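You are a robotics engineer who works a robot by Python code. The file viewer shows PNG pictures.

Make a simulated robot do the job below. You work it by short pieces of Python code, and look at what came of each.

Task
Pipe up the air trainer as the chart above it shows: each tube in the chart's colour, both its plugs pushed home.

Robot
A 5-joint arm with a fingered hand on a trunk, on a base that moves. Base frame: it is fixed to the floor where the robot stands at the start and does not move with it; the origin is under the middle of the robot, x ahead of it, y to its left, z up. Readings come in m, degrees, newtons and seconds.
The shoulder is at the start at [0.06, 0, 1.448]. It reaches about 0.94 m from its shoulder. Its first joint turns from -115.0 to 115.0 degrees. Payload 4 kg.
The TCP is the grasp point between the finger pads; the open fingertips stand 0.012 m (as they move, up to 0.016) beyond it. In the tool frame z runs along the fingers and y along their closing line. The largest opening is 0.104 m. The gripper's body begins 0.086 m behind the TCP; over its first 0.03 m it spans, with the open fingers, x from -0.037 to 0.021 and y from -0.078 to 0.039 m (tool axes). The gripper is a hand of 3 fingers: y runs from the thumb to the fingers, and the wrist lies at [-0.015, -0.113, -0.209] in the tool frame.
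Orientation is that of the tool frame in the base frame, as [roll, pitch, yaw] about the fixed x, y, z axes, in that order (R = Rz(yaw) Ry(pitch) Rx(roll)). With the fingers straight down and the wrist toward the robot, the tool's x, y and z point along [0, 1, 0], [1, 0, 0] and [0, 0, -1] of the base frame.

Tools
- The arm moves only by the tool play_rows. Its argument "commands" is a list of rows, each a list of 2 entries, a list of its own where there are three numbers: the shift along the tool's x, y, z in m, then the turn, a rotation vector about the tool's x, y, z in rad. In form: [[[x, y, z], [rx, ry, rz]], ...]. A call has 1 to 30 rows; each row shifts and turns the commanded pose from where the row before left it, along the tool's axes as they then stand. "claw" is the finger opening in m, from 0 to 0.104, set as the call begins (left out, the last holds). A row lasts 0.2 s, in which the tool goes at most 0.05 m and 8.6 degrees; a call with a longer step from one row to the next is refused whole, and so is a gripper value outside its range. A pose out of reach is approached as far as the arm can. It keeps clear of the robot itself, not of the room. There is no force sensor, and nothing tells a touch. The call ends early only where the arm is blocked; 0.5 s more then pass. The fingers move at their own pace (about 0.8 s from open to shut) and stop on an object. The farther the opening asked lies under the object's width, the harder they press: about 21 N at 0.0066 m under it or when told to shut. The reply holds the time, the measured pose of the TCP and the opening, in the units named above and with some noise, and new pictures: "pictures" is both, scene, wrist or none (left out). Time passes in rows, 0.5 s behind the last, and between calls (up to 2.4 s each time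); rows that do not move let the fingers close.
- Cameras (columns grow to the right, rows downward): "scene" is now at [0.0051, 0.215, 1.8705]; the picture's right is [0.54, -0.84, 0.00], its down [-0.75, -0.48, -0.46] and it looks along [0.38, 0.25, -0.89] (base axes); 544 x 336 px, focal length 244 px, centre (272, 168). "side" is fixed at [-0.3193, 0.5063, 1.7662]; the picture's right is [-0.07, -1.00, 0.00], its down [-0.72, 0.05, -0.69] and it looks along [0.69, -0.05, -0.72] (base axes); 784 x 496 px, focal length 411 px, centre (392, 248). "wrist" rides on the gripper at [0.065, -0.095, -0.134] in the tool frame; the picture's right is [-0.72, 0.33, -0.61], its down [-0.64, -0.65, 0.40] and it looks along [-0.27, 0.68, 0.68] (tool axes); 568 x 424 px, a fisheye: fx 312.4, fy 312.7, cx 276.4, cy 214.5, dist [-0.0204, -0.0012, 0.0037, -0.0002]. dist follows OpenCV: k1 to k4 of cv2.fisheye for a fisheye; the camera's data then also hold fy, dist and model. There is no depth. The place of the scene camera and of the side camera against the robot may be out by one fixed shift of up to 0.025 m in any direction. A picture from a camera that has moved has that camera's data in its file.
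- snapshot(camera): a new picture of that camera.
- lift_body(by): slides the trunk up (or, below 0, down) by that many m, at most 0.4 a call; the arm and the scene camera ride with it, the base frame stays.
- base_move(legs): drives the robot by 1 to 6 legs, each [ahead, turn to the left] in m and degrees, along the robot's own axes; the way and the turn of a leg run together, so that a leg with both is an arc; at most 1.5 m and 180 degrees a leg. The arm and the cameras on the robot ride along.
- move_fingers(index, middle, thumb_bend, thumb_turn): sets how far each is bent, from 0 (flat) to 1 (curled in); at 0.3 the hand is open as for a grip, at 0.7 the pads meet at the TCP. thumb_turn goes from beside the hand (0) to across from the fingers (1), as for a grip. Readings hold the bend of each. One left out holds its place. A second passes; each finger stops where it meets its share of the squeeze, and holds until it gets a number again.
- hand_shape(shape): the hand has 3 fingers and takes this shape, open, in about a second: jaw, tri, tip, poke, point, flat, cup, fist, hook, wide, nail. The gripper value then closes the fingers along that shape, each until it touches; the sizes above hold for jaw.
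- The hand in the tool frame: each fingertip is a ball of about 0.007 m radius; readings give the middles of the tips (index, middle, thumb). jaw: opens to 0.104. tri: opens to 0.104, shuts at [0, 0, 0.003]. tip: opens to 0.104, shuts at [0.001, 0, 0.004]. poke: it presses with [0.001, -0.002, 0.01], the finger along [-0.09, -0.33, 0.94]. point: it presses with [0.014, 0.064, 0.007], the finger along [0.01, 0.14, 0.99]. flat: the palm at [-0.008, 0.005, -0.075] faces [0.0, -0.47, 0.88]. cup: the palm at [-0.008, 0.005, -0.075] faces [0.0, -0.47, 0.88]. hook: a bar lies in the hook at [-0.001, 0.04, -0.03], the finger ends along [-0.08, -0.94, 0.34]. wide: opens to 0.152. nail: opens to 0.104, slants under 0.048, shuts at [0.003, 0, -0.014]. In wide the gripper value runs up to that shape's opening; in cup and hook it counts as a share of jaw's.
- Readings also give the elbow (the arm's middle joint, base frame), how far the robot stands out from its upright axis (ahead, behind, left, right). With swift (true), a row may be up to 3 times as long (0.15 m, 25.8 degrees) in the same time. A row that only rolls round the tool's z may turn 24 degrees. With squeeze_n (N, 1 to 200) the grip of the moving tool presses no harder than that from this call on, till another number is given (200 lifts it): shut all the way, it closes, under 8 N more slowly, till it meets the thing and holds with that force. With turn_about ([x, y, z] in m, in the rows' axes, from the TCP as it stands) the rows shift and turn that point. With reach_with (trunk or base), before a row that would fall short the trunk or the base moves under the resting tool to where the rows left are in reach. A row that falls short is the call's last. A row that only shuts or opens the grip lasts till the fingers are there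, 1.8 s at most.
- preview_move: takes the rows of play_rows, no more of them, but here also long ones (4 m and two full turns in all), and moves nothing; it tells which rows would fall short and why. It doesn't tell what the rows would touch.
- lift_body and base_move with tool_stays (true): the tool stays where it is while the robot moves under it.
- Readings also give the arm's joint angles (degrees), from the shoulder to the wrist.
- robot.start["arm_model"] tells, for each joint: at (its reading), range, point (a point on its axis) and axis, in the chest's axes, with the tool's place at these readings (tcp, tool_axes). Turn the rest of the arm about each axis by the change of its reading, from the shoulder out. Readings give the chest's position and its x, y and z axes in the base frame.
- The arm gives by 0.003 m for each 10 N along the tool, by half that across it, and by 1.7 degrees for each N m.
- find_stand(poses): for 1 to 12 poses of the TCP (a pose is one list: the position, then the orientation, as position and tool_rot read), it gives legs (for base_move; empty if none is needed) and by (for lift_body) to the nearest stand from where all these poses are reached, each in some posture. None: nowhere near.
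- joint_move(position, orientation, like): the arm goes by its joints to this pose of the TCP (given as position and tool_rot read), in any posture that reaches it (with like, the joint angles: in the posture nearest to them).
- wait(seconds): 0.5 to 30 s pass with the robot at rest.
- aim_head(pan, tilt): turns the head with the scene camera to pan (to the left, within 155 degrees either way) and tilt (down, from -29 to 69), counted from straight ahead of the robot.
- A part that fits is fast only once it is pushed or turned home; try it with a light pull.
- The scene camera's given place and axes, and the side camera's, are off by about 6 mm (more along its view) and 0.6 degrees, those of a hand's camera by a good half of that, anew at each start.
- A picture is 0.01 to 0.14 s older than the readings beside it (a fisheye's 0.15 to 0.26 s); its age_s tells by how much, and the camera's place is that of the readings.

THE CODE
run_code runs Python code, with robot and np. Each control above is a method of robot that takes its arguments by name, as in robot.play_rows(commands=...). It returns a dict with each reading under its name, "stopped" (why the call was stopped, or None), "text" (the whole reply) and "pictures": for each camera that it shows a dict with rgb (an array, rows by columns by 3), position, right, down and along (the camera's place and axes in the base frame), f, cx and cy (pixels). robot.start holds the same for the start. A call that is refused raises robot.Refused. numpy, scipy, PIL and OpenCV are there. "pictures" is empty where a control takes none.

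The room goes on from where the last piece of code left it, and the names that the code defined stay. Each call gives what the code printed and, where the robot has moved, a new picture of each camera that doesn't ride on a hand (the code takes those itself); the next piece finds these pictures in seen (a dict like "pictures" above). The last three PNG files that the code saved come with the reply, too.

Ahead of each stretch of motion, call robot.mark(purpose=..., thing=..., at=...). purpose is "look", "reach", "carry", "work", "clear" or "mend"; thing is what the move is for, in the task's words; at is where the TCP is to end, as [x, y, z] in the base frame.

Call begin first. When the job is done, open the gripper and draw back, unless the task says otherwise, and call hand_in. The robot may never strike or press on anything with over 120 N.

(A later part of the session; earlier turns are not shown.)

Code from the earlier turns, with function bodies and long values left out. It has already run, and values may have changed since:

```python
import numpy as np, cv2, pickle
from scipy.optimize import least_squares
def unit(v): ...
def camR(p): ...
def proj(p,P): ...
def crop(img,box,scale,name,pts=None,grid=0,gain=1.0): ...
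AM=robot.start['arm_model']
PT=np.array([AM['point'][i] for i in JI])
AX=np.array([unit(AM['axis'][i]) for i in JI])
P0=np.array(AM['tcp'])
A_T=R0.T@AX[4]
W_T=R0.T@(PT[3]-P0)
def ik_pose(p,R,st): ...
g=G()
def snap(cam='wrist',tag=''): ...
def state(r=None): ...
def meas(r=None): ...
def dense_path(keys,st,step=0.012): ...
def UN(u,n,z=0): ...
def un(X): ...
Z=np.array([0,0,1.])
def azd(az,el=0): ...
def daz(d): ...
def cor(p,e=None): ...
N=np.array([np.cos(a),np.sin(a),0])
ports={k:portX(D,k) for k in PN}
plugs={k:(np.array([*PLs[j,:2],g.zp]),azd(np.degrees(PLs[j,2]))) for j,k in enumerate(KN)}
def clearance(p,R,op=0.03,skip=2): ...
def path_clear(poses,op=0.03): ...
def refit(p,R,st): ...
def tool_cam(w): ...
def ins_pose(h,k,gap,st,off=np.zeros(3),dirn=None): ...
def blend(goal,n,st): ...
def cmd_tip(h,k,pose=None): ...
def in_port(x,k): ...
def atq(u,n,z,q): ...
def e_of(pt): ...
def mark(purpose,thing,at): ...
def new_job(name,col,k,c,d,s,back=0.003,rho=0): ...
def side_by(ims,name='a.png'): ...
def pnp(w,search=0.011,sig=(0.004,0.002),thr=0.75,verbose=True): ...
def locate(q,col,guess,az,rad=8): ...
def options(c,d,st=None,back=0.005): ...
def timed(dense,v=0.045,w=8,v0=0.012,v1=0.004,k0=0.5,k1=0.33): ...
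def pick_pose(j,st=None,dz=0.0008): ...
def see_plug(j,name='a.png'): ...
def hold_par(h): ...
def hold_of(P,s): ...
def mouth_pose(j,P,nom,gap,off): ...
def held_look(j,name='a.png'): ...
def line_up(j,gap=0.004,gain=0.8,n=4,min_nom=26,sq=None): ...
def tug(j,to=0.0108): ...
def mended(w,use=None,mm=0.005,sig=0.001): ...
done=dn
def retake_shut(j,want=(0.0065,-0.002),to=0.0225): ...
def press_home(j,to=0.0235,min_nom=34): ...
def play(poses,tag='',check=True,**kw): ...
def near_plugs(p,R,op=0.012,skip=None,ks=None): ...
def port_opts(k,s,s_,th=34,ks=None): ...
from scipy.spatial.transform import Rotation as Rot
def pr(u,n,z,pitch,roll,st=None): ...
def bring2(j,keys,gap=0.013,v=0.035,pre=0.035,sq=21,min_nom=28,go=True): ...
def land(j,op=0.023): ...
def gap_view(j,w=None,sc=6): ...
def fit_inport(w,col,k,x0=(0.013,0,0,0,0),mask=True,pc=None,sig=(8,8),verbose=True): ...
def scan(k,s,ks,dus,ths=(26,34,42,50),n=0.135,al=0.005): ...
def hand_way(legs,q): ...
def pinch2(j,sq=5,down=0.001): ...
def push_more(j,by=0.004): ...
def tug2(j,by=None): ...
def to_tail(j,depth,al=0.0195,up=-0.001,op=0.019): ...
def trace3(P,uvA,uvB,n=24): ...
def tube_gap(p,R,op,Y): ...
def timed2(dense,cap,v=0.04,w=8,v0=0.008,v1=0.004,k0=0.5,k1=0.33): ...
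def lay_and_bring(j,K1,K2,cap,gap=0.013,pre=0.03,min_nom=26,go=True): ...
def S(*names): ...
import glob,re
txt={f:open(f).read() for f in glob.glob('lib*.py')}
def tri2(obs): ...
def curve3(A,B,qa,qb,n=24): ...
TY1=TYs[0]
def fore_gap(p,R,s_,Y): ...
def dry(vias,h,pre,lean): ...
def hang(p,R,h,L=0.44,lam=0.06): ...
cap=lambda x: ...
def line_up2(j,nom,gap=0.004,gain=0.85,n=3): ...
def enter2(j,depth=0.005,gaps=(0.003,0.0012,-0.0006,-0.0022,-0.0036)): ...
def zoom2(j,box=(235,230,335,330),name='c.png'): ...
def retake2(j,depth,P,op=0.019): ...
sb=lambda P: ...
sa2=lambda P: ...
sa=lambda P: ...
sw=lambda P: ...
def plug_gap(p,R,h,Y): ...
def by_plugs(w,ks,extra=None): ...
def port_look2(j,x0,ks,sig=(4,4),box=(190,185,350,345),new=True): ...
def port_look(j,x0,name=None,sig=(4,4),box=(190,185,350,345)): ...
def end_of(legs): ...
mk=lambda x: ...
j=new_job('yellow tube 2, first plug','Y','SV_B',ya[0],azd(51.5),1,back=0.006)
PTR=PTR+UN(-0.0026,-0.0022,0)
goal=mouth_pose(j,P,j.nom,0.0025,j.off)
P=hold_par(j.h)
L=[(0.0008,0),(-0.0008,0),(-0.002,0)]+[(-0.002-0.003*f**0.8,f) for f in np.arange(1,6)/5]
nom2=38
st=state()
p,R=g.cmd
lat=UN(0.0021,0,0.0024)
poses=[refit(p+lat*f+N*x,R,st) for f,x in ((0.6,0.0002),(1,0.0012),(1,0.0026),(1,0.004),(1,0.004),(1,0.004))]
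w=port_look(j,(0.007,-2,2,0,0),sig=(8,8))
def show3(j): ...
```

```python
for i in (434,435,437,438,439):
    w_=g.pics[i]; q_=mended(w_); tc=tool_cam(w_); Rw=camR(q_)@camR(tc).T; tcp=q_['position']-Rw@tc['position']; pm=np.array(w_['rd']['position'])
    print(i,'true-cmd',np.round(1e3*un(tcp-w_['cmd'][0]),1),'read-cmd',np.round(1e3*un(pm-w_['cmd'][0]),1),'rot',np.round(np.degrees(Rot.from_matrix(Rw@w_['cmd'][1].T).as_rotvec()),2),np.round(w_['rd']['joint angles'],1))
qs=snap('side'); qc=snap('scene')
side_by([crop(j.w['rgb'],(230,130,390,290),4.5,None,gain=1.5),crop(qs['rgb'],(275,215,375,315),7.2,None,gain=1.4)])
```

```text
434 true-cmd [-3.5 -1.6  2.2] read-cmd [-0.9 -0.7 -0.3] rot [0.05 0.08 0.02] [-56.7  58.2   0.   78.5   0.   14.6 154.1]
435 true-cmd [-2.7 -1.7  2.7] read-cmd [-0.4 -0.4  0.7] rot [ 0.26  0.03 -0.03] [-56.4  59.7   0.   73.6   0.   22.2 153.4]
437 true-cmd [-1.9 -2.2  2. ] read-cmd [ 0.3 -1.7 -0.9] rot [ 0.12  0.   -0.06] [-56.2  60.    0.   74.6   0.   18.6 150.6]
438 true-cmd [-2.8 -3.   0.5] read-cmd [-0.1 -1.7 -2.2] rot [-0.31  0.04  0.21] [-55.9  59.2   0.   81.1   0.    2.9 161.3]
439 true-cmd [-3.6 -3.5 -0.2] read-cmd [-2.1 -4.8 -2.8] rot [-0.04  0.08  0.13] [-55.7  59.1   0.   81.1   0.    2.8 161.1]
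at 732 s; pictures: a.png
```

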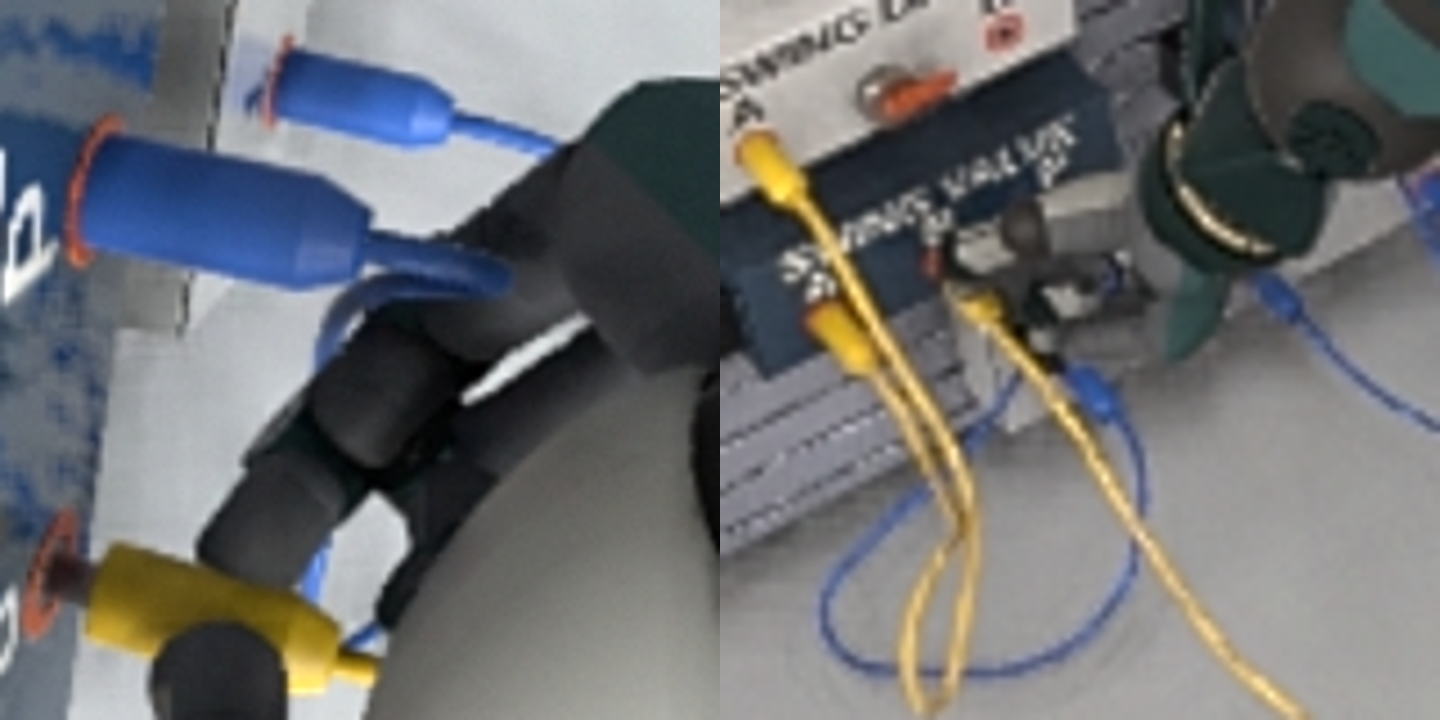

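```python
st=state(); p,R=g.cmd; c_,d_=in_port(j.xi,j.k); dv=un(p+R@j.hp[0]-c_); print('cmd - true',np.round(1e3*dv,1))
for th,sk in ((41,-4),(43,-4),(44,-4),(43,-2),(45,-2)):
    try:
        p_,R_=ins_pose(hold_of((0.003,-0.0025,0,th,sk),1),j.k,-0.014,st); print(th,sk,np.round(ik_pose(p_,R_,st)[0],1),near_plugs(p_,R_,0.012,j.k),clearance(p_,R_,0.012)[2:])
    except Exception as e: print(th,sk,e)
print(robot.start['arm_model'] if False else [ (k_,v_) for k_,v_ in g.last.items() if 'allow' in k_])
```

```text
cmd - true [3.6 3.5 0.2]
41 -4 [-55.6  60.3  78.6   3.4 165.6] ['SV_P plug back1 6', 'SV_P tube back2 -17 @80'] (np.float64(0.008), 3)
43 -4 [-55.7  60.3  79.8   0.2 168.2] ['SV_P plug back1 8', 'SV_P tube back2 -15 @81'] (np.float64(0.008), 3)
44 -4 [-55.8  60.3  80.3  -1.4 169.5] ['SV_P plug back1 10', 'SV_P tube back2 -15 @86'] (np.float64(0.008), 3)
43 -2 [-55.7  60.4  81.   -3.2 167.5] ['SV_P plug back1 9', 'SV_P tube back2 -18 @85'] (np.float64(0.01), 3)
45 -2 port out of reach
[("joints allow a turn about the tool's z of", [0.0, 0.0])]
at 732 s; pictures: none, as the robot has not moved
```

```python
j.off=np.array([0.0032,0,-0.0003]); j.h=hold_of((0.007,-0.0022,0,43,-2.5),1); goal=ins_pose(j.h,j.k,-0.0076-0.003,st,UN(*j.off)); mark('mend','take '+j.name+' anew for the push',goal[0]); print(np.round(1e3*un(goal[0]-p),1))
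poses=[g.cmd]*2+blend(goal,3,st)+[goal]*2
play(poses,'retake '+j.k,claw=0.019,pictures='none'); w=port_look(j,(0.0075,0,0,0,0),sig=(3,3)); show3(j)
```

```text
[-1.9 -0.3 -0.4]
pic 442 SV_B depth 7.8 mm az -3.2 el 2.7 off [ 0.  -0.6] n 114 rms 0.46 sd [0.1 0.8 0.9]
    ['SD_B 0.98', 'SV_B 0.62', 'res 0.3'] in tool: along 5.6 up -5.2 y 2.5 tilt 39.1 skew -4.2
at 735 s; pictures: scene, side, a.png
```

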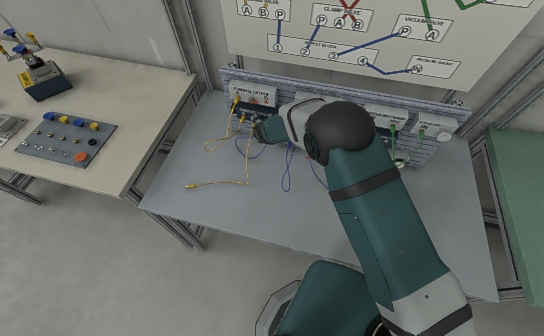

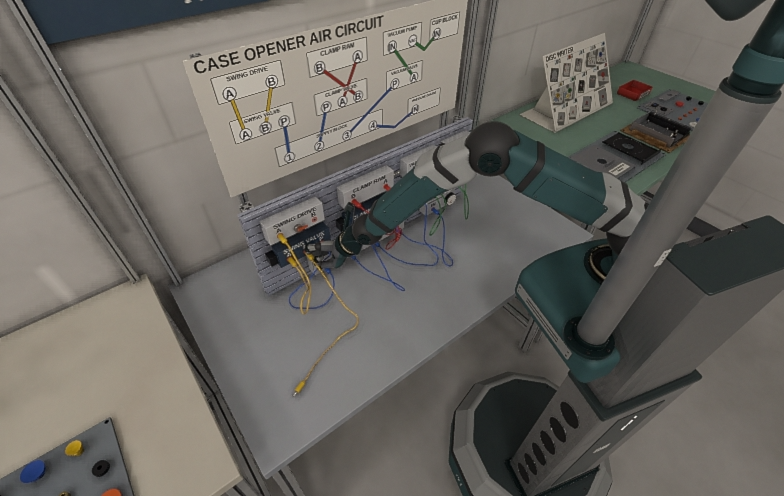

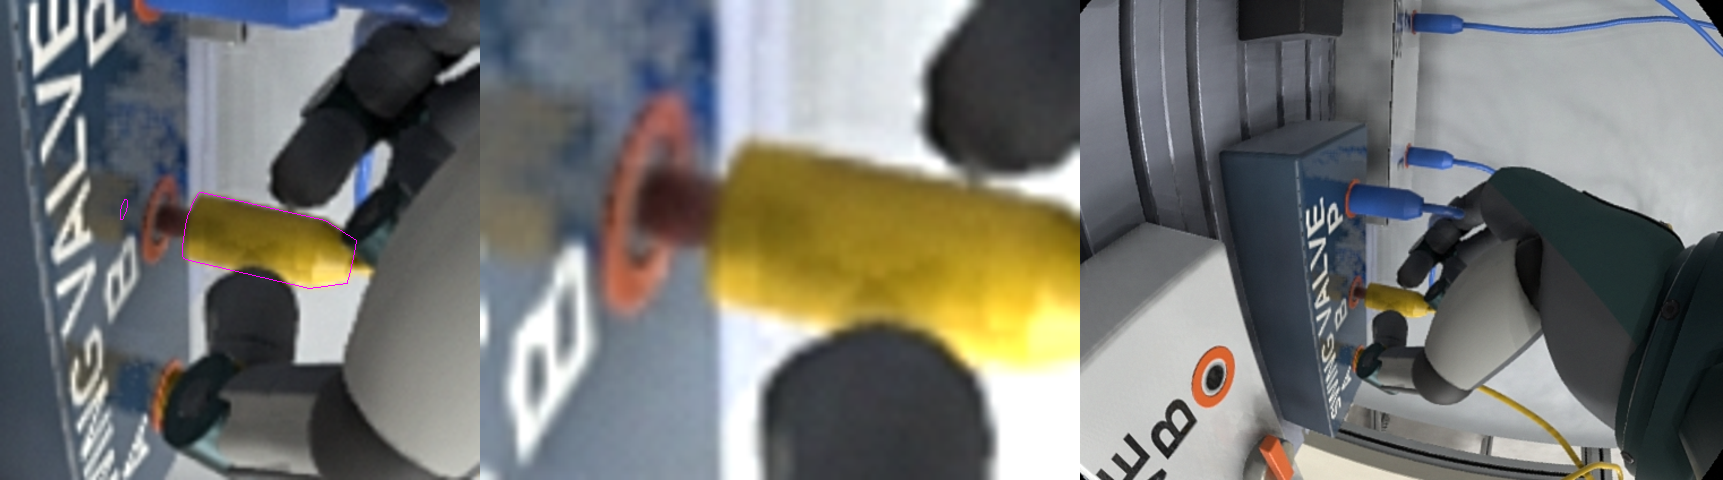

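```python
w=retake_shut(j,want=(0.007,-0.0024)); print(g.last['grip_width']); show3(j)
```

```text
shift [-2.1 -1.2 -3.6]
pic 443 SV_B depth 7.6 mm az -5.2 el 4.1 off [-0.3 -0.7] n 109 rms 0.34 sd [0.1 0.8 0.9]
    ['SD_B 0.98', 'SV_B 0.66', 'res 0.4'] in tool: along 7.1 up -4.2 y -0.2 tilt 36.7 skew -5.1
0.0057
at 739 s; pictures: scene, side, a.png
```

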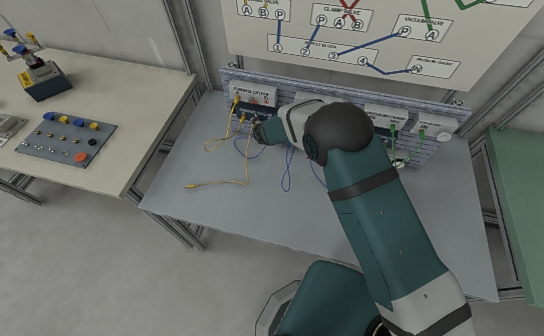

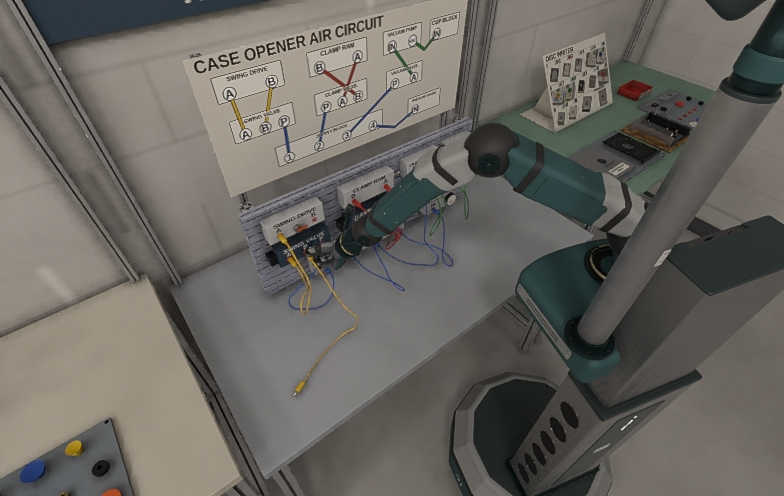

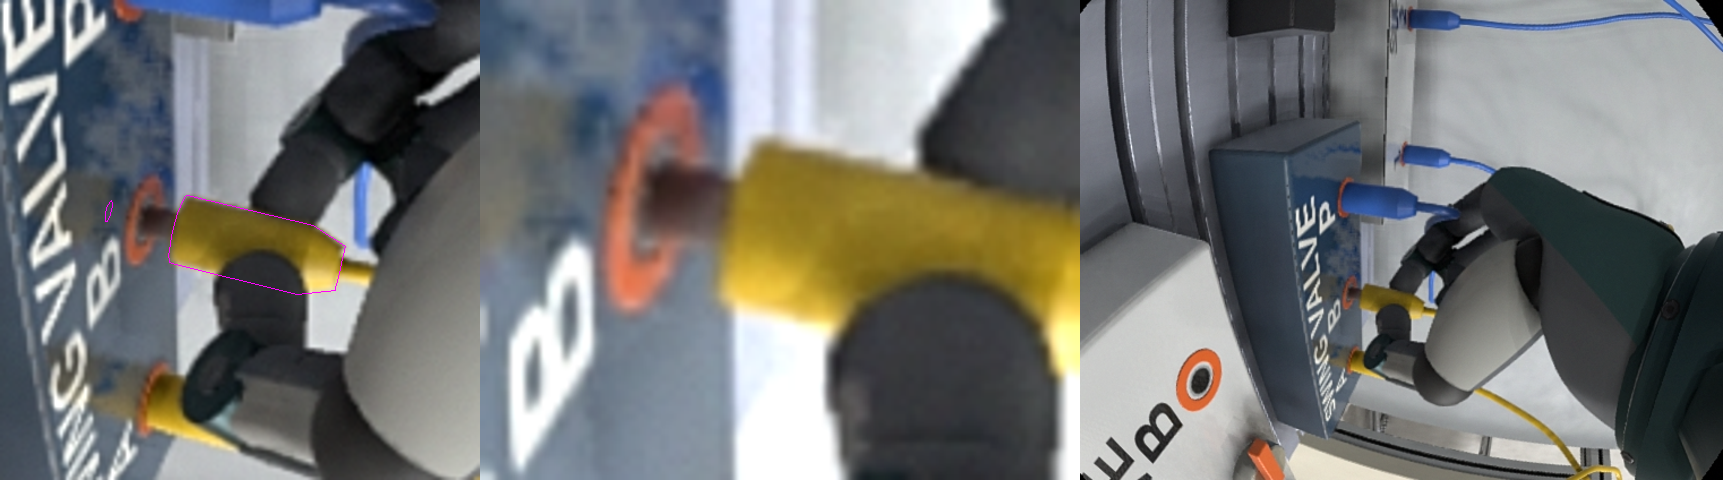

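```python
w=press_home(j,to=0.026,min_nom=43); show3(j)
crop(w['rgb'],(230,130,390,290),4.5,None,gain=1.5).save('b.png')
```

```text
off [ 1.3  0.  -2.5]
   behind cmd 5.9 mm, w 0.0056
pic 444 SV_B depth 14.6 mm az -0.9 el 4.1 off [ 0.3 -0.5] n 99 rms 0.34 sd [0.1 0.9 1.2]
    ['SD_B 0.99', 'res 0.0'] in tool: along 2.9 up -5.3 y 0.9 tilt 41.1 skew -7.5
at 741 s; pictures: scene, side, a.png, b.png
```

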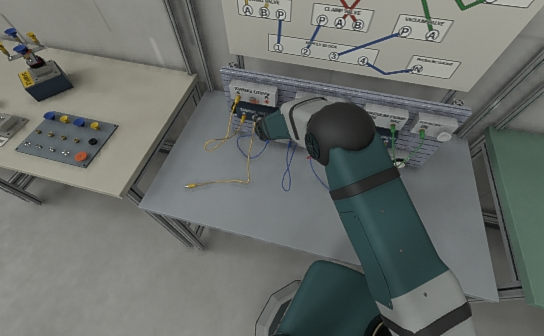

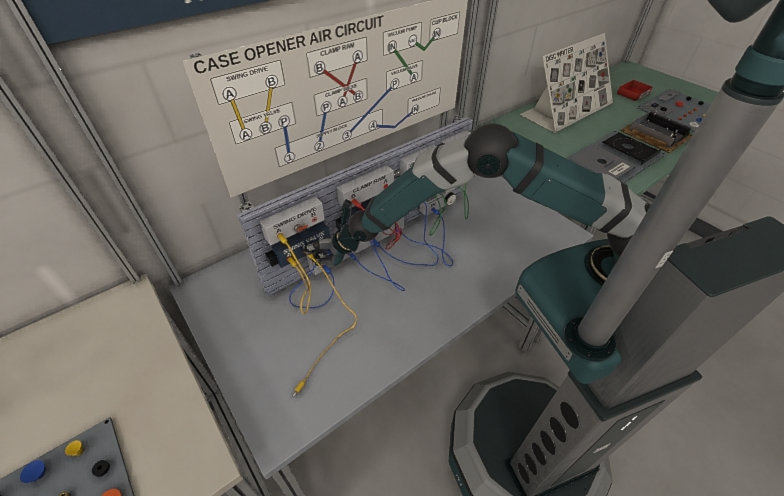

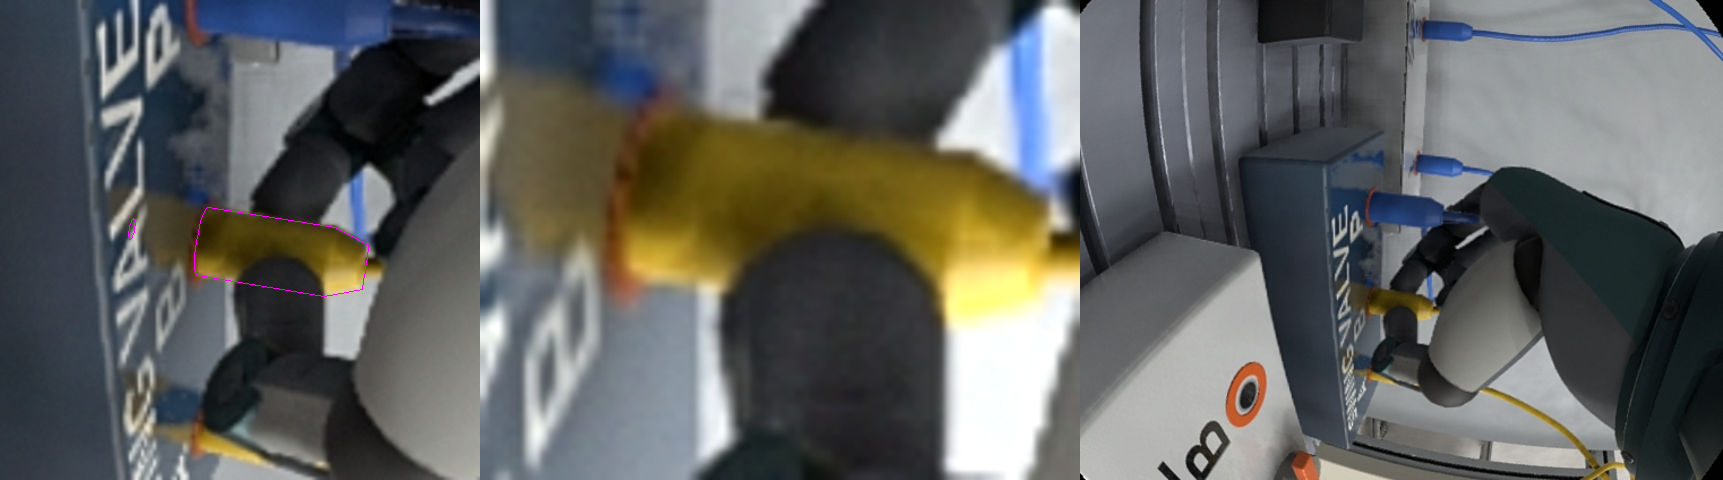

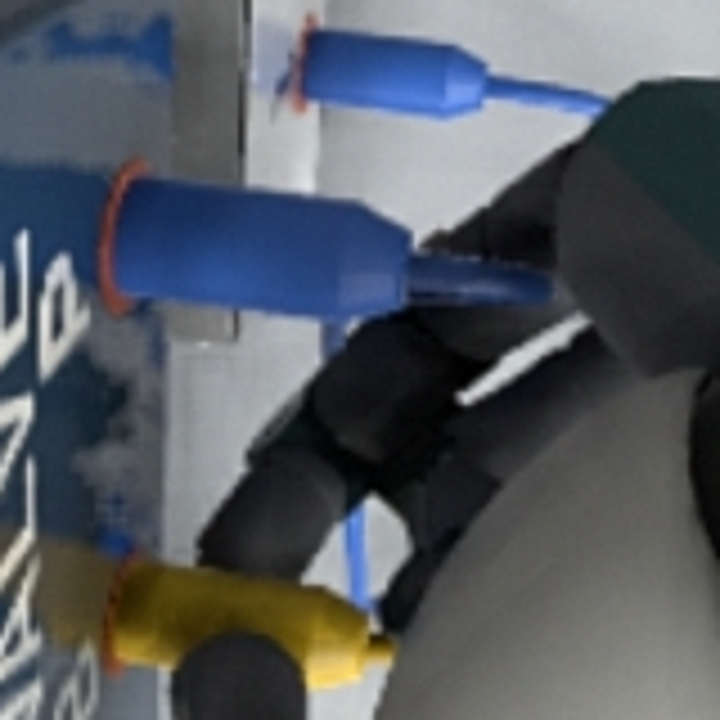

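```python
w=tug(j,to=0.0132); show3(j)
Qs=snap('side'); Qs,obs_=pnp(Qs,search=0.02,sig=(0.012,0.01),thr=0.5)
r=locate(Qs,'Y',(298,389),110); plugs['Y2b']=r
for a in (daz(r[1]),110,105): print(round(a),end=''); options(r[0],azd(a))
port_opts('SD_B',1,state(),ks=list(done)+['SV_B'])
qc=snap('scene'); side_by([crop(Qs['rgb'],(250,220,430,400),4,None,gain=1.35,grid=20),crop(qc['rgb'],(170,80,290,200),6,None,gain=1.35,grid=20)],'b.png')
```

```text
ahead of cmd 2.1 mm, w 0.0048
pic 445 SV_B depth 13.9 mm az -2.5 el 1.5 off [ 0.6 -0. ] n 98 rms 0.37 sd [0.1 1.  1.2]
    ['SD_B 0.99', 'res 0.0'] in tool: along 5.5 up -4.7 y 0.8 tilt 40.2 skew -4.3
side 446 2 ports; shift unz mm [ 27.6  38.1 -40.9] turn deg [ 0.31  0.97 -0.16] res 0.12
   Y [-0.4987  0.5236  0.7868] az 113.7 rms 0.34 n 37
114  s 1 tilt 30.2 [-75.  80.  67. -13.  44.] [0.006 3.    0.168 8.   ]
110  s 1 tilt 35.3 [-75.  80.  69. -18.  50.] [0.005 7.    0.169 8.   ]
105  s 1 tilt 43.6 [-75.  81.  71. -27.  58.] [0.002 7.    0.172 8.   ]
   SD_B s 1 rho 63 [-52.  47.  83.  17. 152.] [0.211 6.    0.01  3.   ] [] | open []
at 743 s; pictures: scene, side, a.png, b.png
```

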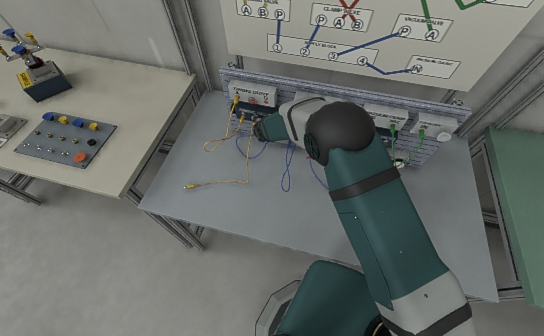

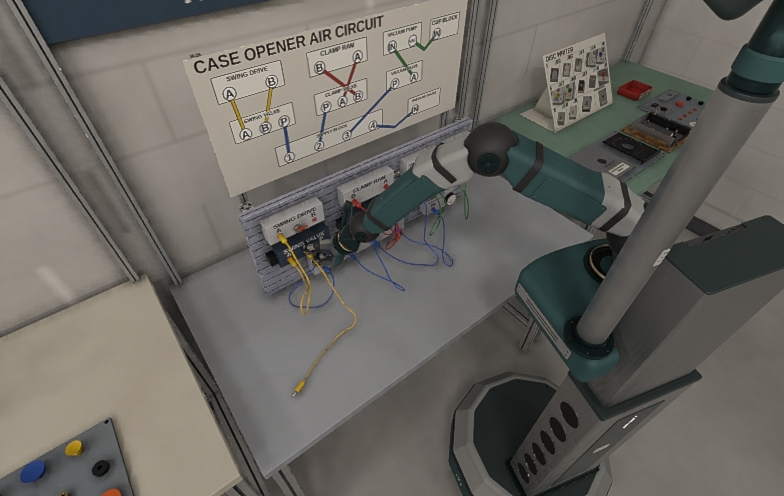

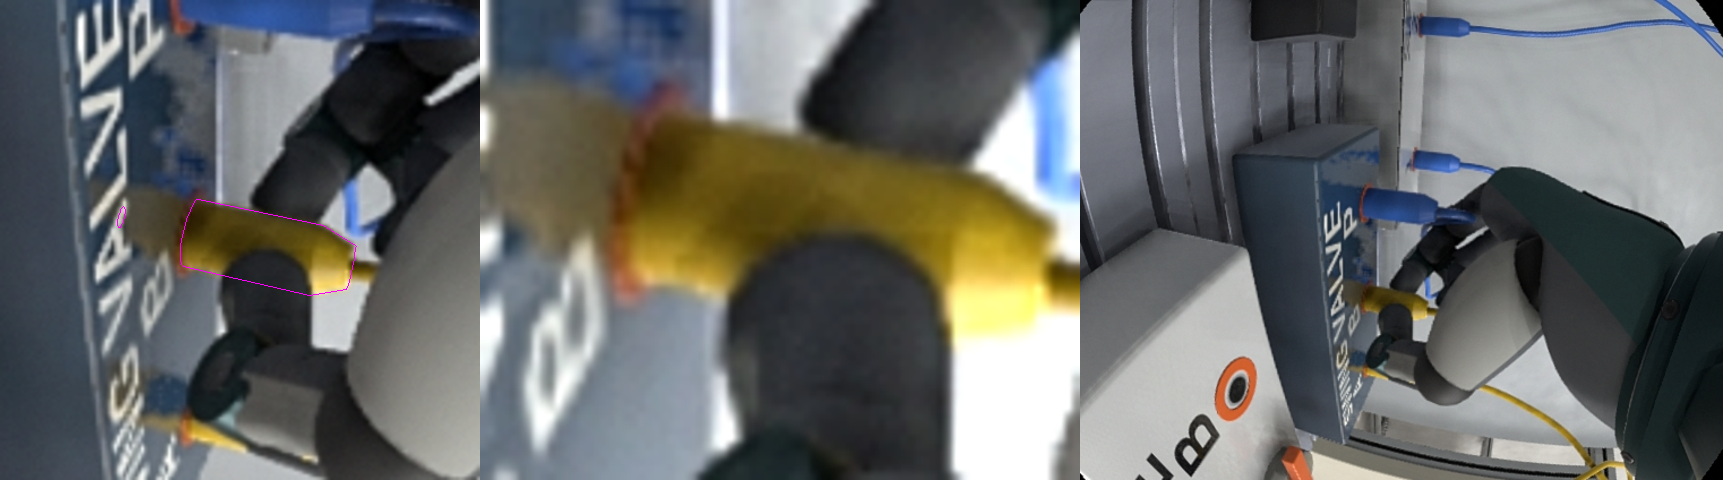

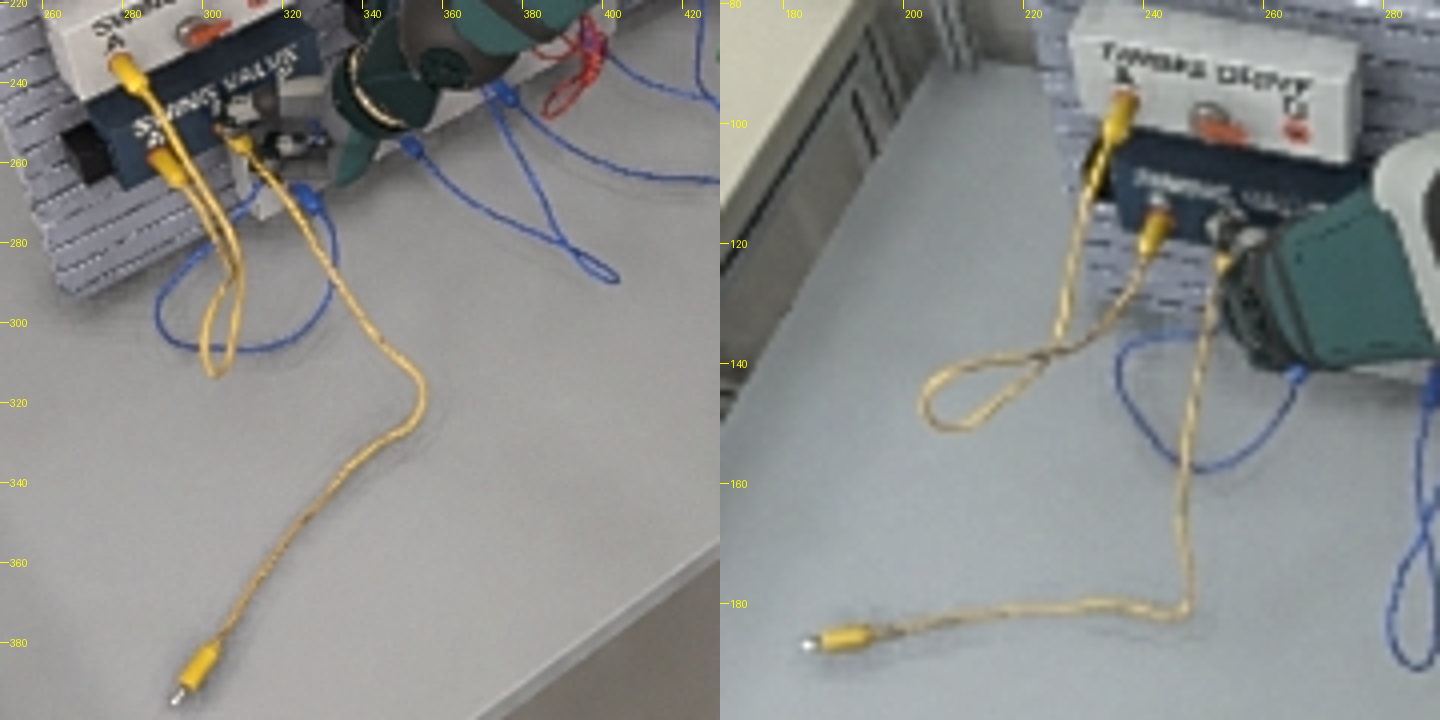

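```python
done['SV_B']='Y'
Qs=cor(g.pics[446]); Qs['position']=Qs['position']+UN(-0.0015,-0.0033,0.0008)
print([np.round(proj(Qs,ports[k_]),1).tolist() for k_ in ('SD_B',)], np.round(proj(Qs,ports['SD_A']-0.0135*N),1))
r=locate(Qs,'Y',(298,387),112); plugs['Y2b']=r
for a in (daz(r[1]),112,110,108): print(round(a),end=''); options(r[0],azd(a))
sa=lambda P:[(250+x/4,220+y/4) for x,y in P]; sb=lambda P:[(170+(x-720)/6,80+y/6) for x,y in P]
Xs=np.array([ports['SD_B']]+[ports[k_]-0.0135*N for k_ in ('SD_A','SV_A')]+[r[0]]); uv=np.array(sb([(1297,131),(1120,113),(1155,230),(846,638)]))-0.5
so=least_squares(lambda e:np.r_[((proj(cor(qc,e),Xs)-uv)/0.4).ravel(),e[:3]/0.01,e[3:]/0.006],np.zeros(6),x_scale=1e-3); Qc=cor(qc,so.x); print(np.round(so.x*1e3,1),np.round(proj(Qc,Xs)-uv,1).tolist())
TY2=curve3(sa([(248,155),(290,200),(325,265),(375,335),(415,375),(424,400),(410,425),(360,462),(300,520),(255,585),(218,643)]),sb([(1224,268),(1210,330),(1195,400),(1184,490),(1187,560),(1190,600),(1180,614),(1100,604),(1000,612),(930,623),(872,634)]),Qs,Qc); print(np.round([un(x) for x in TY2[::2]],3).tolist())
```

```text
[[314.2, 219.0]] [282.2 238.1]
   Y [-0.5089  0.4983  0.7868] az 114.3 rms 0.27 n 36
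114  s 1 tilt 32.2 [-77.  79.  69. -16.  46.] [0.006 3.    0.192 8.   ]
112  s 1 tilt 35.4 [-77.  80.  70. -19.  50.] [0.005 7.    0.193 8.   ]
110  s 1 tilt 38.5 [-77.  80.  71. -22.  53.] [0.004 7.    0.194 8.   ]
108  s 1 tilt 42.0 [-77.  81.  71. -26.  56.] [0.002 7.    0.195 8.   ]
[-14.7   3.4   3.7  -2.   -4.   -0.5] [[0.0, -0.3], [-0.1, 0.2], [-0.0, 0.4], [-0.0, -0.2]]
length 0.468 mean gap 0.9 mm
[[-0.318, 0.732, 0.93], [-0.315, 0.695, 0.924], [-0.315, 0.663, 0.908], [-0.314, 0.64, 0.889], [-0.31, 0.607, 0.868], [-0.302, 0.58, 0.847], [-0.297, 0.561, 0.82], [-0.334, 0.563, 0.788], [-0.375, 0.562, 0.776], [-0.408, 0.557, 0.765], [-0.444, 0.535, 0.777], [-0.475, 0.518, 0.78]]
at 743 s; pictures: none, as the robot has not moved
```

```python
jp=j; st=state(); p0,R0=ins_pose(jp.h,jp.k,-0.0165,st,UN(*jp.off)); ew=R0@e_of(jp.h[1])
j=new_job('yellow tube 2, second plug','Y','SD_B',r[0]-g.sh*[1,1,0],azd(111),1,back=0.006); p,R,q=pick_pose(j); print(j.th,np.round(q),np.round(1e3*un(g.sh),1))
q0=ik_pose(p0,R0,st)[0]; ax=unit(Z*0.5-0.5*R[:,2]); ax/=ax[2]
keys=[(p0,R0),refit(p0+0.013*ew-0.014*N,R0,st),refit(p0+0.032*ew-0.05*N,R0,st),atq(-0.28,0.58,0.975,q0+0.25*(q-q0)),atq(-0.40,0.465,0.93,q0+0.8*(q-q0)),refit(p+ax*0.06-0.01*N,R,st),refit(p+ax*0.02,R,st)]
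poses=[keys[0]]*2+timed(dense_path(keys,st,0.005),v=0.045,v0=0.006,v1=0.01); print(len(poses),path_clear(poses,0.023))
for P_ in poses[1::2]: print(np.round(un(P_[0]),3),'Y1',tube_gap(*P_,0.023,TY1)[:10],'| Y2',tube_gap(*P_,0.023,TY2),[a for a in near_plugs(*P_,0.023,'SV_B') if 'plug' in a],tube_gap(*P_,0.023,PTR)[:7])
```

```text
36.63630859735853 [-77.  80.  71. -20. -25.] [-1.4 -1.3  1.2]
Traceback (most recent call last):
  File "code373", line 5, in <module>
    poses=[keys[0]]*2+timed(dense_path(keys,st,0.005),v=0.045,v0=0.006,v1=0.01); print(len(poses),path_clear(poses,0.023))
                            ~~~~~~~~~~^^^^^^^^^^^^^^^
RuntimeError: key out of reach
at 743 s; pictures: none, as the robot has not moved
```

```python
for f in sorted(txt,key=lambda s:int(re.findall(r'\d+',s)[0])):
    for ln in txt[f].splitlines():
        if re.search(r'(?<![\w.])(R0|p0)\b',ln): print(f,ln[:260])
```

```text
lib0.py def onplane(p,uv,p0,n):
lib0.py     d=ray(p,uv); return p['position']+d*np.dot(np.asarray(p0)-p['position'],n)/np.dot(d,n)
lib1.py _R0=np.array(AM['tool_axes']).T; _u,_s,_vt=np.linalg.svd(_R0); R0=_u@_vt; P0=np.array(AM['tcp'])
lib1.py     return (R@P0+t,R@R0,pts) if full else (R@P0+t,R@R0)
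lib1.py A_T=R0.T@AX[4]; W_T=R0.T@(PT[3]-P0)
lib18.py     st=state(); p0,R=ins_pose(j.h,j.k,-0.012,st); ew=R@e_of(j.h[1])
lib18.py     keys=[g.cmd,refit(p0+0.018*ew-0.003*N,R,st),refit(p0+e*ew-back*N,R,st)]+list(extra); mark('clear',j.name+' in '+j.k,keys[-1][0])
lib18.py     poses=[(p0,R)]*2; keys[0]=poses[0]; poses+=resample(dense_path(keys,st,0.004),v=0.02,acc=3,vend=2); print(len(poses),path_clear(poses,op))
lib24.py     st=state(); p0,R=ins_pose(j.h,j.k,-0.014,st,UN(*j.off)); ew=R@e_of(j.h[1])
lib24.py     return [(p0,R),refit(p0+0.018*ew-0.004*N,R,st),refit(p0+e*ew-back*N,R,st)]
lib48.py     def move(s,x0,R0,**kw):
lib48.py         Xp,Rp=s.nodes(),s.R.copy(); s.x0,s.R0=x0,R0; s.solve(Xp,Rp,**kw)
at 743 s; pictures: none, as the robot has not moved
```

```python
_u,_s,_vt=np.linalg.svd(np.array(AM['tool_axes']).T); R0=_u@_vt
print(np.allclose(A_T,R0.T@AX[4]),np.allclose(W_T,R0.T@(PT[3]-P0)),np.round(ik_pose(*g.cmd,state())[0],1),g.last['joint angles'])
pa,Ra=ins_pose(jp.h,jp.k,-0.0165,st,UN(*jp.off)); ew=Ra@e_of(jp.h[1])
p,R,q=pick_pose(j); print(j.th,np.round(q))
q0=ik_pose(pa,Ra,st)[0]; ax=unit(Z*0.5-0.5*R[:,2]); ax/=ax[2]
keys=[(pa,Ra),refit(pa+0.013*ew-0.014*N,Ra,st),refit(pa+0.032*ew-0.05*N,Ra,st),atq(-0.28,0.58,0.975,q0+0.25*(q-q0)),atq(-0.40,0.465,0.93,q0+0.8*(q-q0)),refit(p+ax*0.06-0.01*N,R,st),refit(p+ax*0.02,R,st)]
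poses=[keys[0]]*2+timed(dense_path(keys,st,0.005),v=0.045,v0=0.006,v1=0.01); print(len(poses),path_clear(poses,0.023))
for P_ in poses[1::2]: print(np.round(un(P_[0]),3),'Y1',tube_gap(*P_,0.023,TY1)[:10],'| Y2',tube_gap(*P_,0.023,TY2),[a for a in near_plugs(*P_,0.023,'SV_B') if 'plug' in a],tube_gap(*P_,0.023,PTR)[:7])
```

```text
True True [-56.   59.7  81.7  -1.6 168.2] [-55.9, 59.7, 0.0, 81.4, 0.0, -1.4, 168.1]
36.63630859735853 [-77.  80.  71. -20.  51.]
26 min clearance table 0.023 panel 0.010
[-0.323  0.753  0.929] Y1 t1 45 at [ | Y2 m2 3 at [-0.32  0.72  0.93] ['SV_P plug back1 11'] t3 18 a
[-0.311  0.738  0.932] Y1 t1 54 at [ | Y2 m2 14 at [-0.32  0.7   0.93] [] t3 25 a
[-0.293  0.692  0.941] Y1 t1 76 at [ | Y2 i1 29 at [-0.31  0.69  0.92] [] t2 50 a
[-0.285  0.632  0.959] Y1 t2 85 at [ | Y2 i2 60 at [-0.31  0.66  0.9 ] [] t2 107 
[-0.293  0.589  0.965] Y1 t1 91 at [ | Y2 i2 75 at [-0.31  0.63  0.88] [] i1 145 
[-0.31   0.557  0.962] Y1 i1 95 at [ | Y2 i3 77 at [-0.31  0.62  0.88] [] i3 163 
[-0.332  0.531  0.956] Y1 i1 86 at [ | Y2 i3 75 at [-0.31  0.61  0.87] [] back1 1
[-0.357  0.508  0.946] Y1 i2 75 at [ | Y2 i3 80 at [-0.31  0.61  0.87] [] back1 1
[-0.385  0.489  0.931] Y1 i3 55 at [ | Y2 i3 95 at [-0.31  0.61  0.87] [] back1 1
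[-0.418  0.478  0.907] Y1 i3 40 at [ | Y2 back2 100 at [-0.31  0.61  0.87] [] back1 2
[-0.465  0.488  0.86 ] Y1 back1 33 a | Y2 i1 75 at [-0.49  0.5   0.79] [] back2 2
[-0.494  0.498  0.82 ] Y1 back1 49 a | Y2 i1 34 at [-0.49  0.5   0.79] [] wrist 2
[-0.502  0.502  0.795] Y1 back1 67 a | Y2 t1 13 at [-0.49  0.5   0.79] [] wrist 2
at 743 s; pictures: none, as the robot has not moved
```

```python
n_off=6
mark('clear',jp.name+' in SV_B',keys[2][0]); mark('reach',j.name,p)
play(poses+[poses[-1]]*2,'to '+j.name,claw=0.023,squeeze_n=5,pictures='none'); j.d=r[1]; w=see_plug(j); j.d=azd(111)
```

```text
pic 448 off cmd mm [-1.1  1.9 -0.3] deg [-0.22 -0.12 -0.15]
ports ['res 0.0'] true-read mm [-1.4 -1.3  1.2]
plug [-0.5086  0.501   0.7868] az 114.4 n 97 rms 0.29 moved [-1.   1.3  0. ]
in tool: along 10.9 up -21.6 y 0.1 tilt 36.4 skew -3.7
at 749 s; pictures: scene, side, a.png
```

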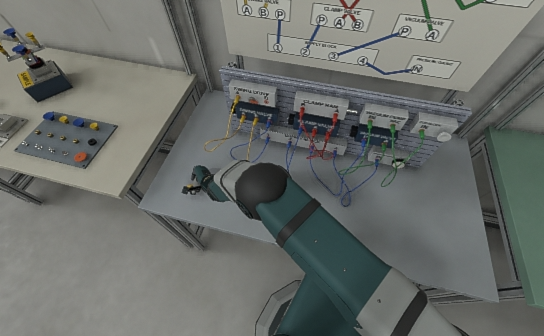

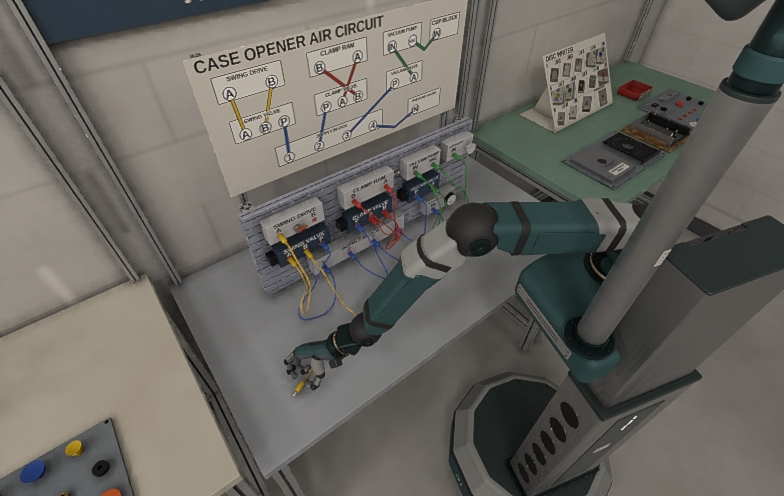

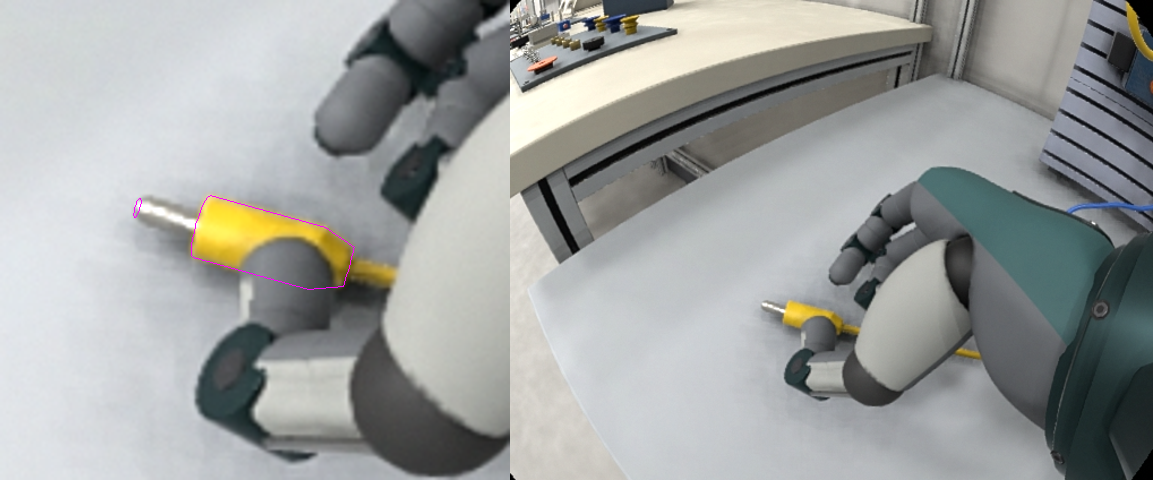

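```python
j.back=0.0074; w=land(j)
h_=j.h=hold_of([0.0048,-0.0038,0,29,-3],1)
K=[pr(-0.50,0.487,0.835,133,54),pr(-0.41,0.46,0.93,138,84),pr(-0.29,0.54,1.03,144,130)]
g.off=np.array([0.002,0,-0.002])
poses=bring2(j,K,gap=0.012,pre=0.03,min_nom=29,go=False)
for P_ in poses[1::2]: print(np.round(un(P_[0]),3),'Y1',tube_gap(*P_,0.012,TY1)[:10],plug_gap(*P_,j.h,TY1),[a for a in near_plugs(*P_,0.012,'SD_B')],tube_gap(*P_,0.012,PTR)[:7],plug_gap(*P_,j.h,PTR))
```

```text
tilt 36.5 [-77.  80.  71. -21.  51.]
pic 449 off cmd mm [-1.1  0.6  1.3] deg [-0.22  0.02 -0.01]
ports ['res 0.0'] true-read mm [-1.4 -1.3  1.2]
plug [-0.5085  0.5016  0.7868] az 112.1 n 143 rms 0.46 moved [-0.9  1.9  0. ]
in tool: along 5.0 up -3.2 y 1.9 tilt 36.6 skew -1.1
23 min clearance table 0.015 panel 0.035
   [-0.507  0.5    0.775] q [-77.  80.  71. -21.  51.] az 114 el 7
   [-0.5    0.487  0.835] q [-77.  69.  80. -16.  54.] az 112 el 8
   [-0.41  0.46  0.93] q [-75.  47. 109. -18.  84.] az 84 el 17
   [-0.29  0.54  1.03] q [-64.  27. 122.  -5. 130.] az 28 el 13
   [-0.283  0.693  1.021] q [-55.  41.  93.  20. 152.] az 0 el -0
   [-0.283  0.723  1.021] q [-54.  45.  86.  24. 150.] az 0 el -0
[]
[-0.503  0.493  0.807] Y1 back1 62 a 164 [] wrist 2 346
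[-0.472  0.479  0.863] Y1 back1 37 a 119 [] back2 2 313
[-0.429  0.47   0.909] Y1 i3 43 at [ 96 [] back1 2 288
[-0.391  0.478  0.945] Y1 i3 62 at [ 71 [] back1 1 259
[-0.356  0.496  0.975] Y1 i3 88 at [ 71 [] back1 1 219
[-0.324  0.522  1.001] Y1 i1 105 at  81 [] i3 176  180
[-0.299  0.56   1.02 ] Y1 i1 112 at  89 [] i3 154  139
[-0.286  0.619  1.025] Y1 t1 102 at  89 [] i1 107  79
[-0.284  0.674  1.022] Y1 t1 92 at [ 89 [] t1 57 a 26
[-0.283  0.703  1.021] Y1 t1 89 at [ 90 [] t1 31 a 10
[-0.283  0.719  1.021] Y1 t2 87 at [ 91 [] t1 20 a 10
at 750 s; pictures: scene, side, a.png
```

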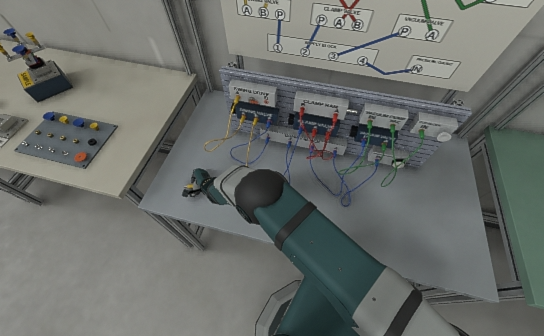

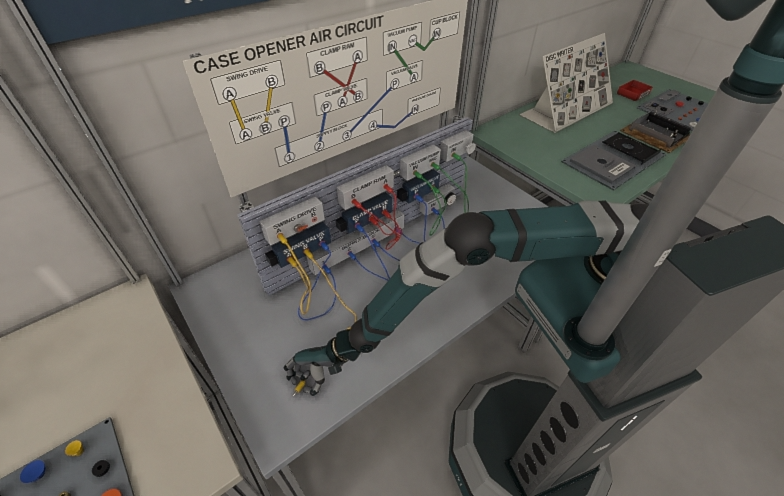

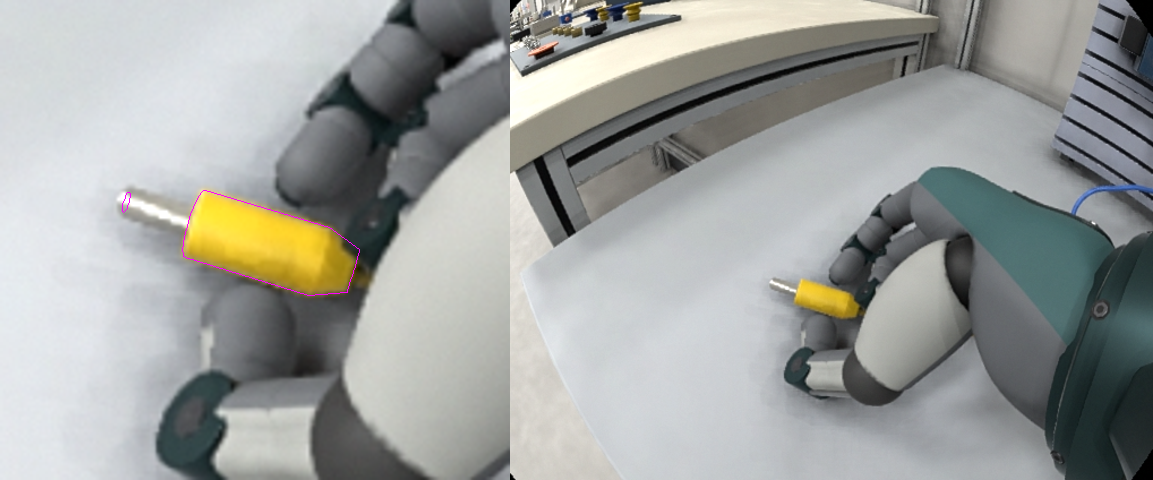

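```python
pinch2(j,down=0.0005); j.h=h_
w=bring2(j,K,gap=0.012,pre=0.03,sq=15,min_nom=29)
```

```text
closed to 0.0128 over cmd 1.8 mm
23 min clearance table 0.015 panel 0.035
t 756.1 tcp unz [-0.2843  0.7236  1.0206] err mm (u,n,z) [-1.4  0.2 -0.4] rot err [ 0.32 -0.06  0.42] w 0.0063 q [-53.7  44.6  85.8  23.3 149.8] chest [ 0.1514 -0.0357 16.3074  1.2002]
held: along 4.7 up -3.5 y 0.5 tilt 28.3 skew -6.2 n 104 rms 0.22 w 0.0063
   pic 450 tip-port mm [ -1.2 -12.8   0.6] cmd [  1.9 -12.1  -0.6] az 1.4 el 3.4 ['SD_B 0.94', 'res 0.0'] true-read [-1.5 -1.3  1.2]
at 756 s; pictures: scene, side, a.png
```

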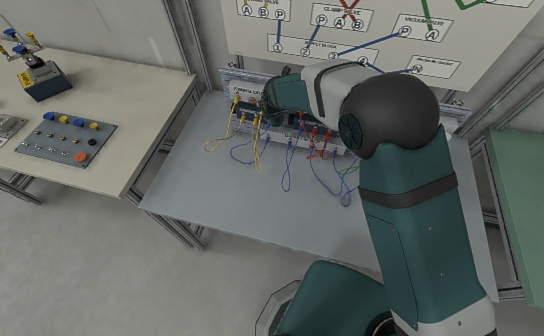

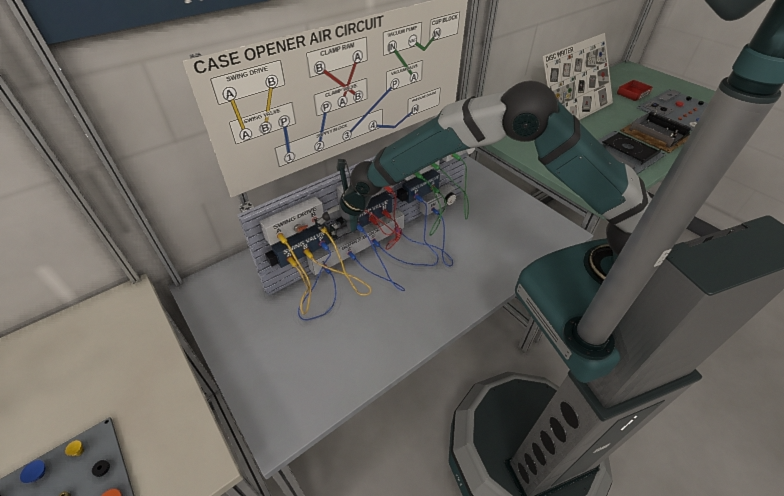

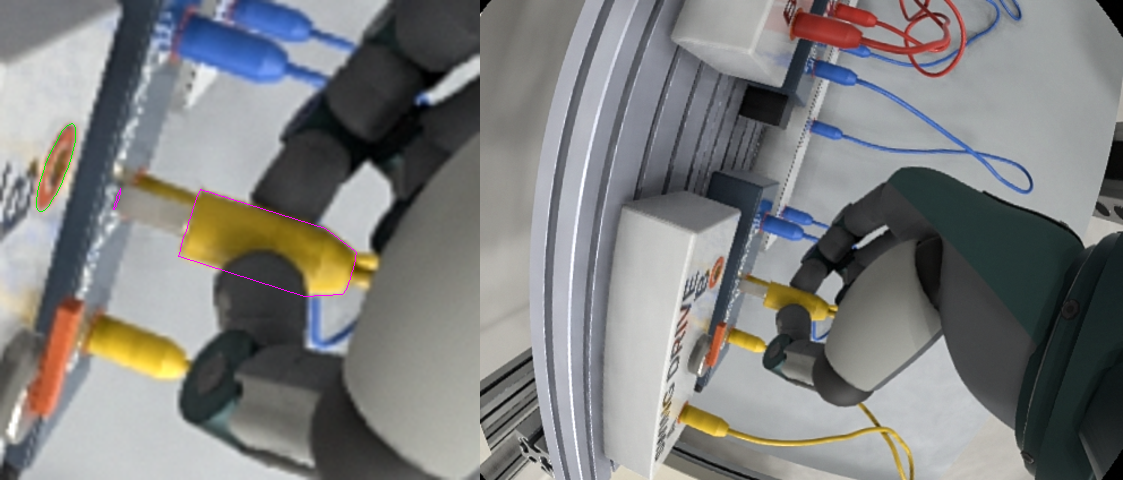

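```python
w=line_up(j,gap=0.0035,gain=0.9,n=4,min_nom=29); show3(j)
```

```text
min clearance table 0.215 panel 0.024
held: along 4.7 up -3.6 y 0.5 tilt 27.1 skew -6.7 n 107 rms 0.24 w 0.0063
   pic 451 tip-port mm [-0.  -4.3 -0.5] cmd [ 3.1 -3.4 -0.6] az -1.2 el 1.5 ['SD_B 0.80', 'res 0.0'] true-read [-1.7 -1.1  1.3]
at 757 s; pictures: scene, side, a.png
```

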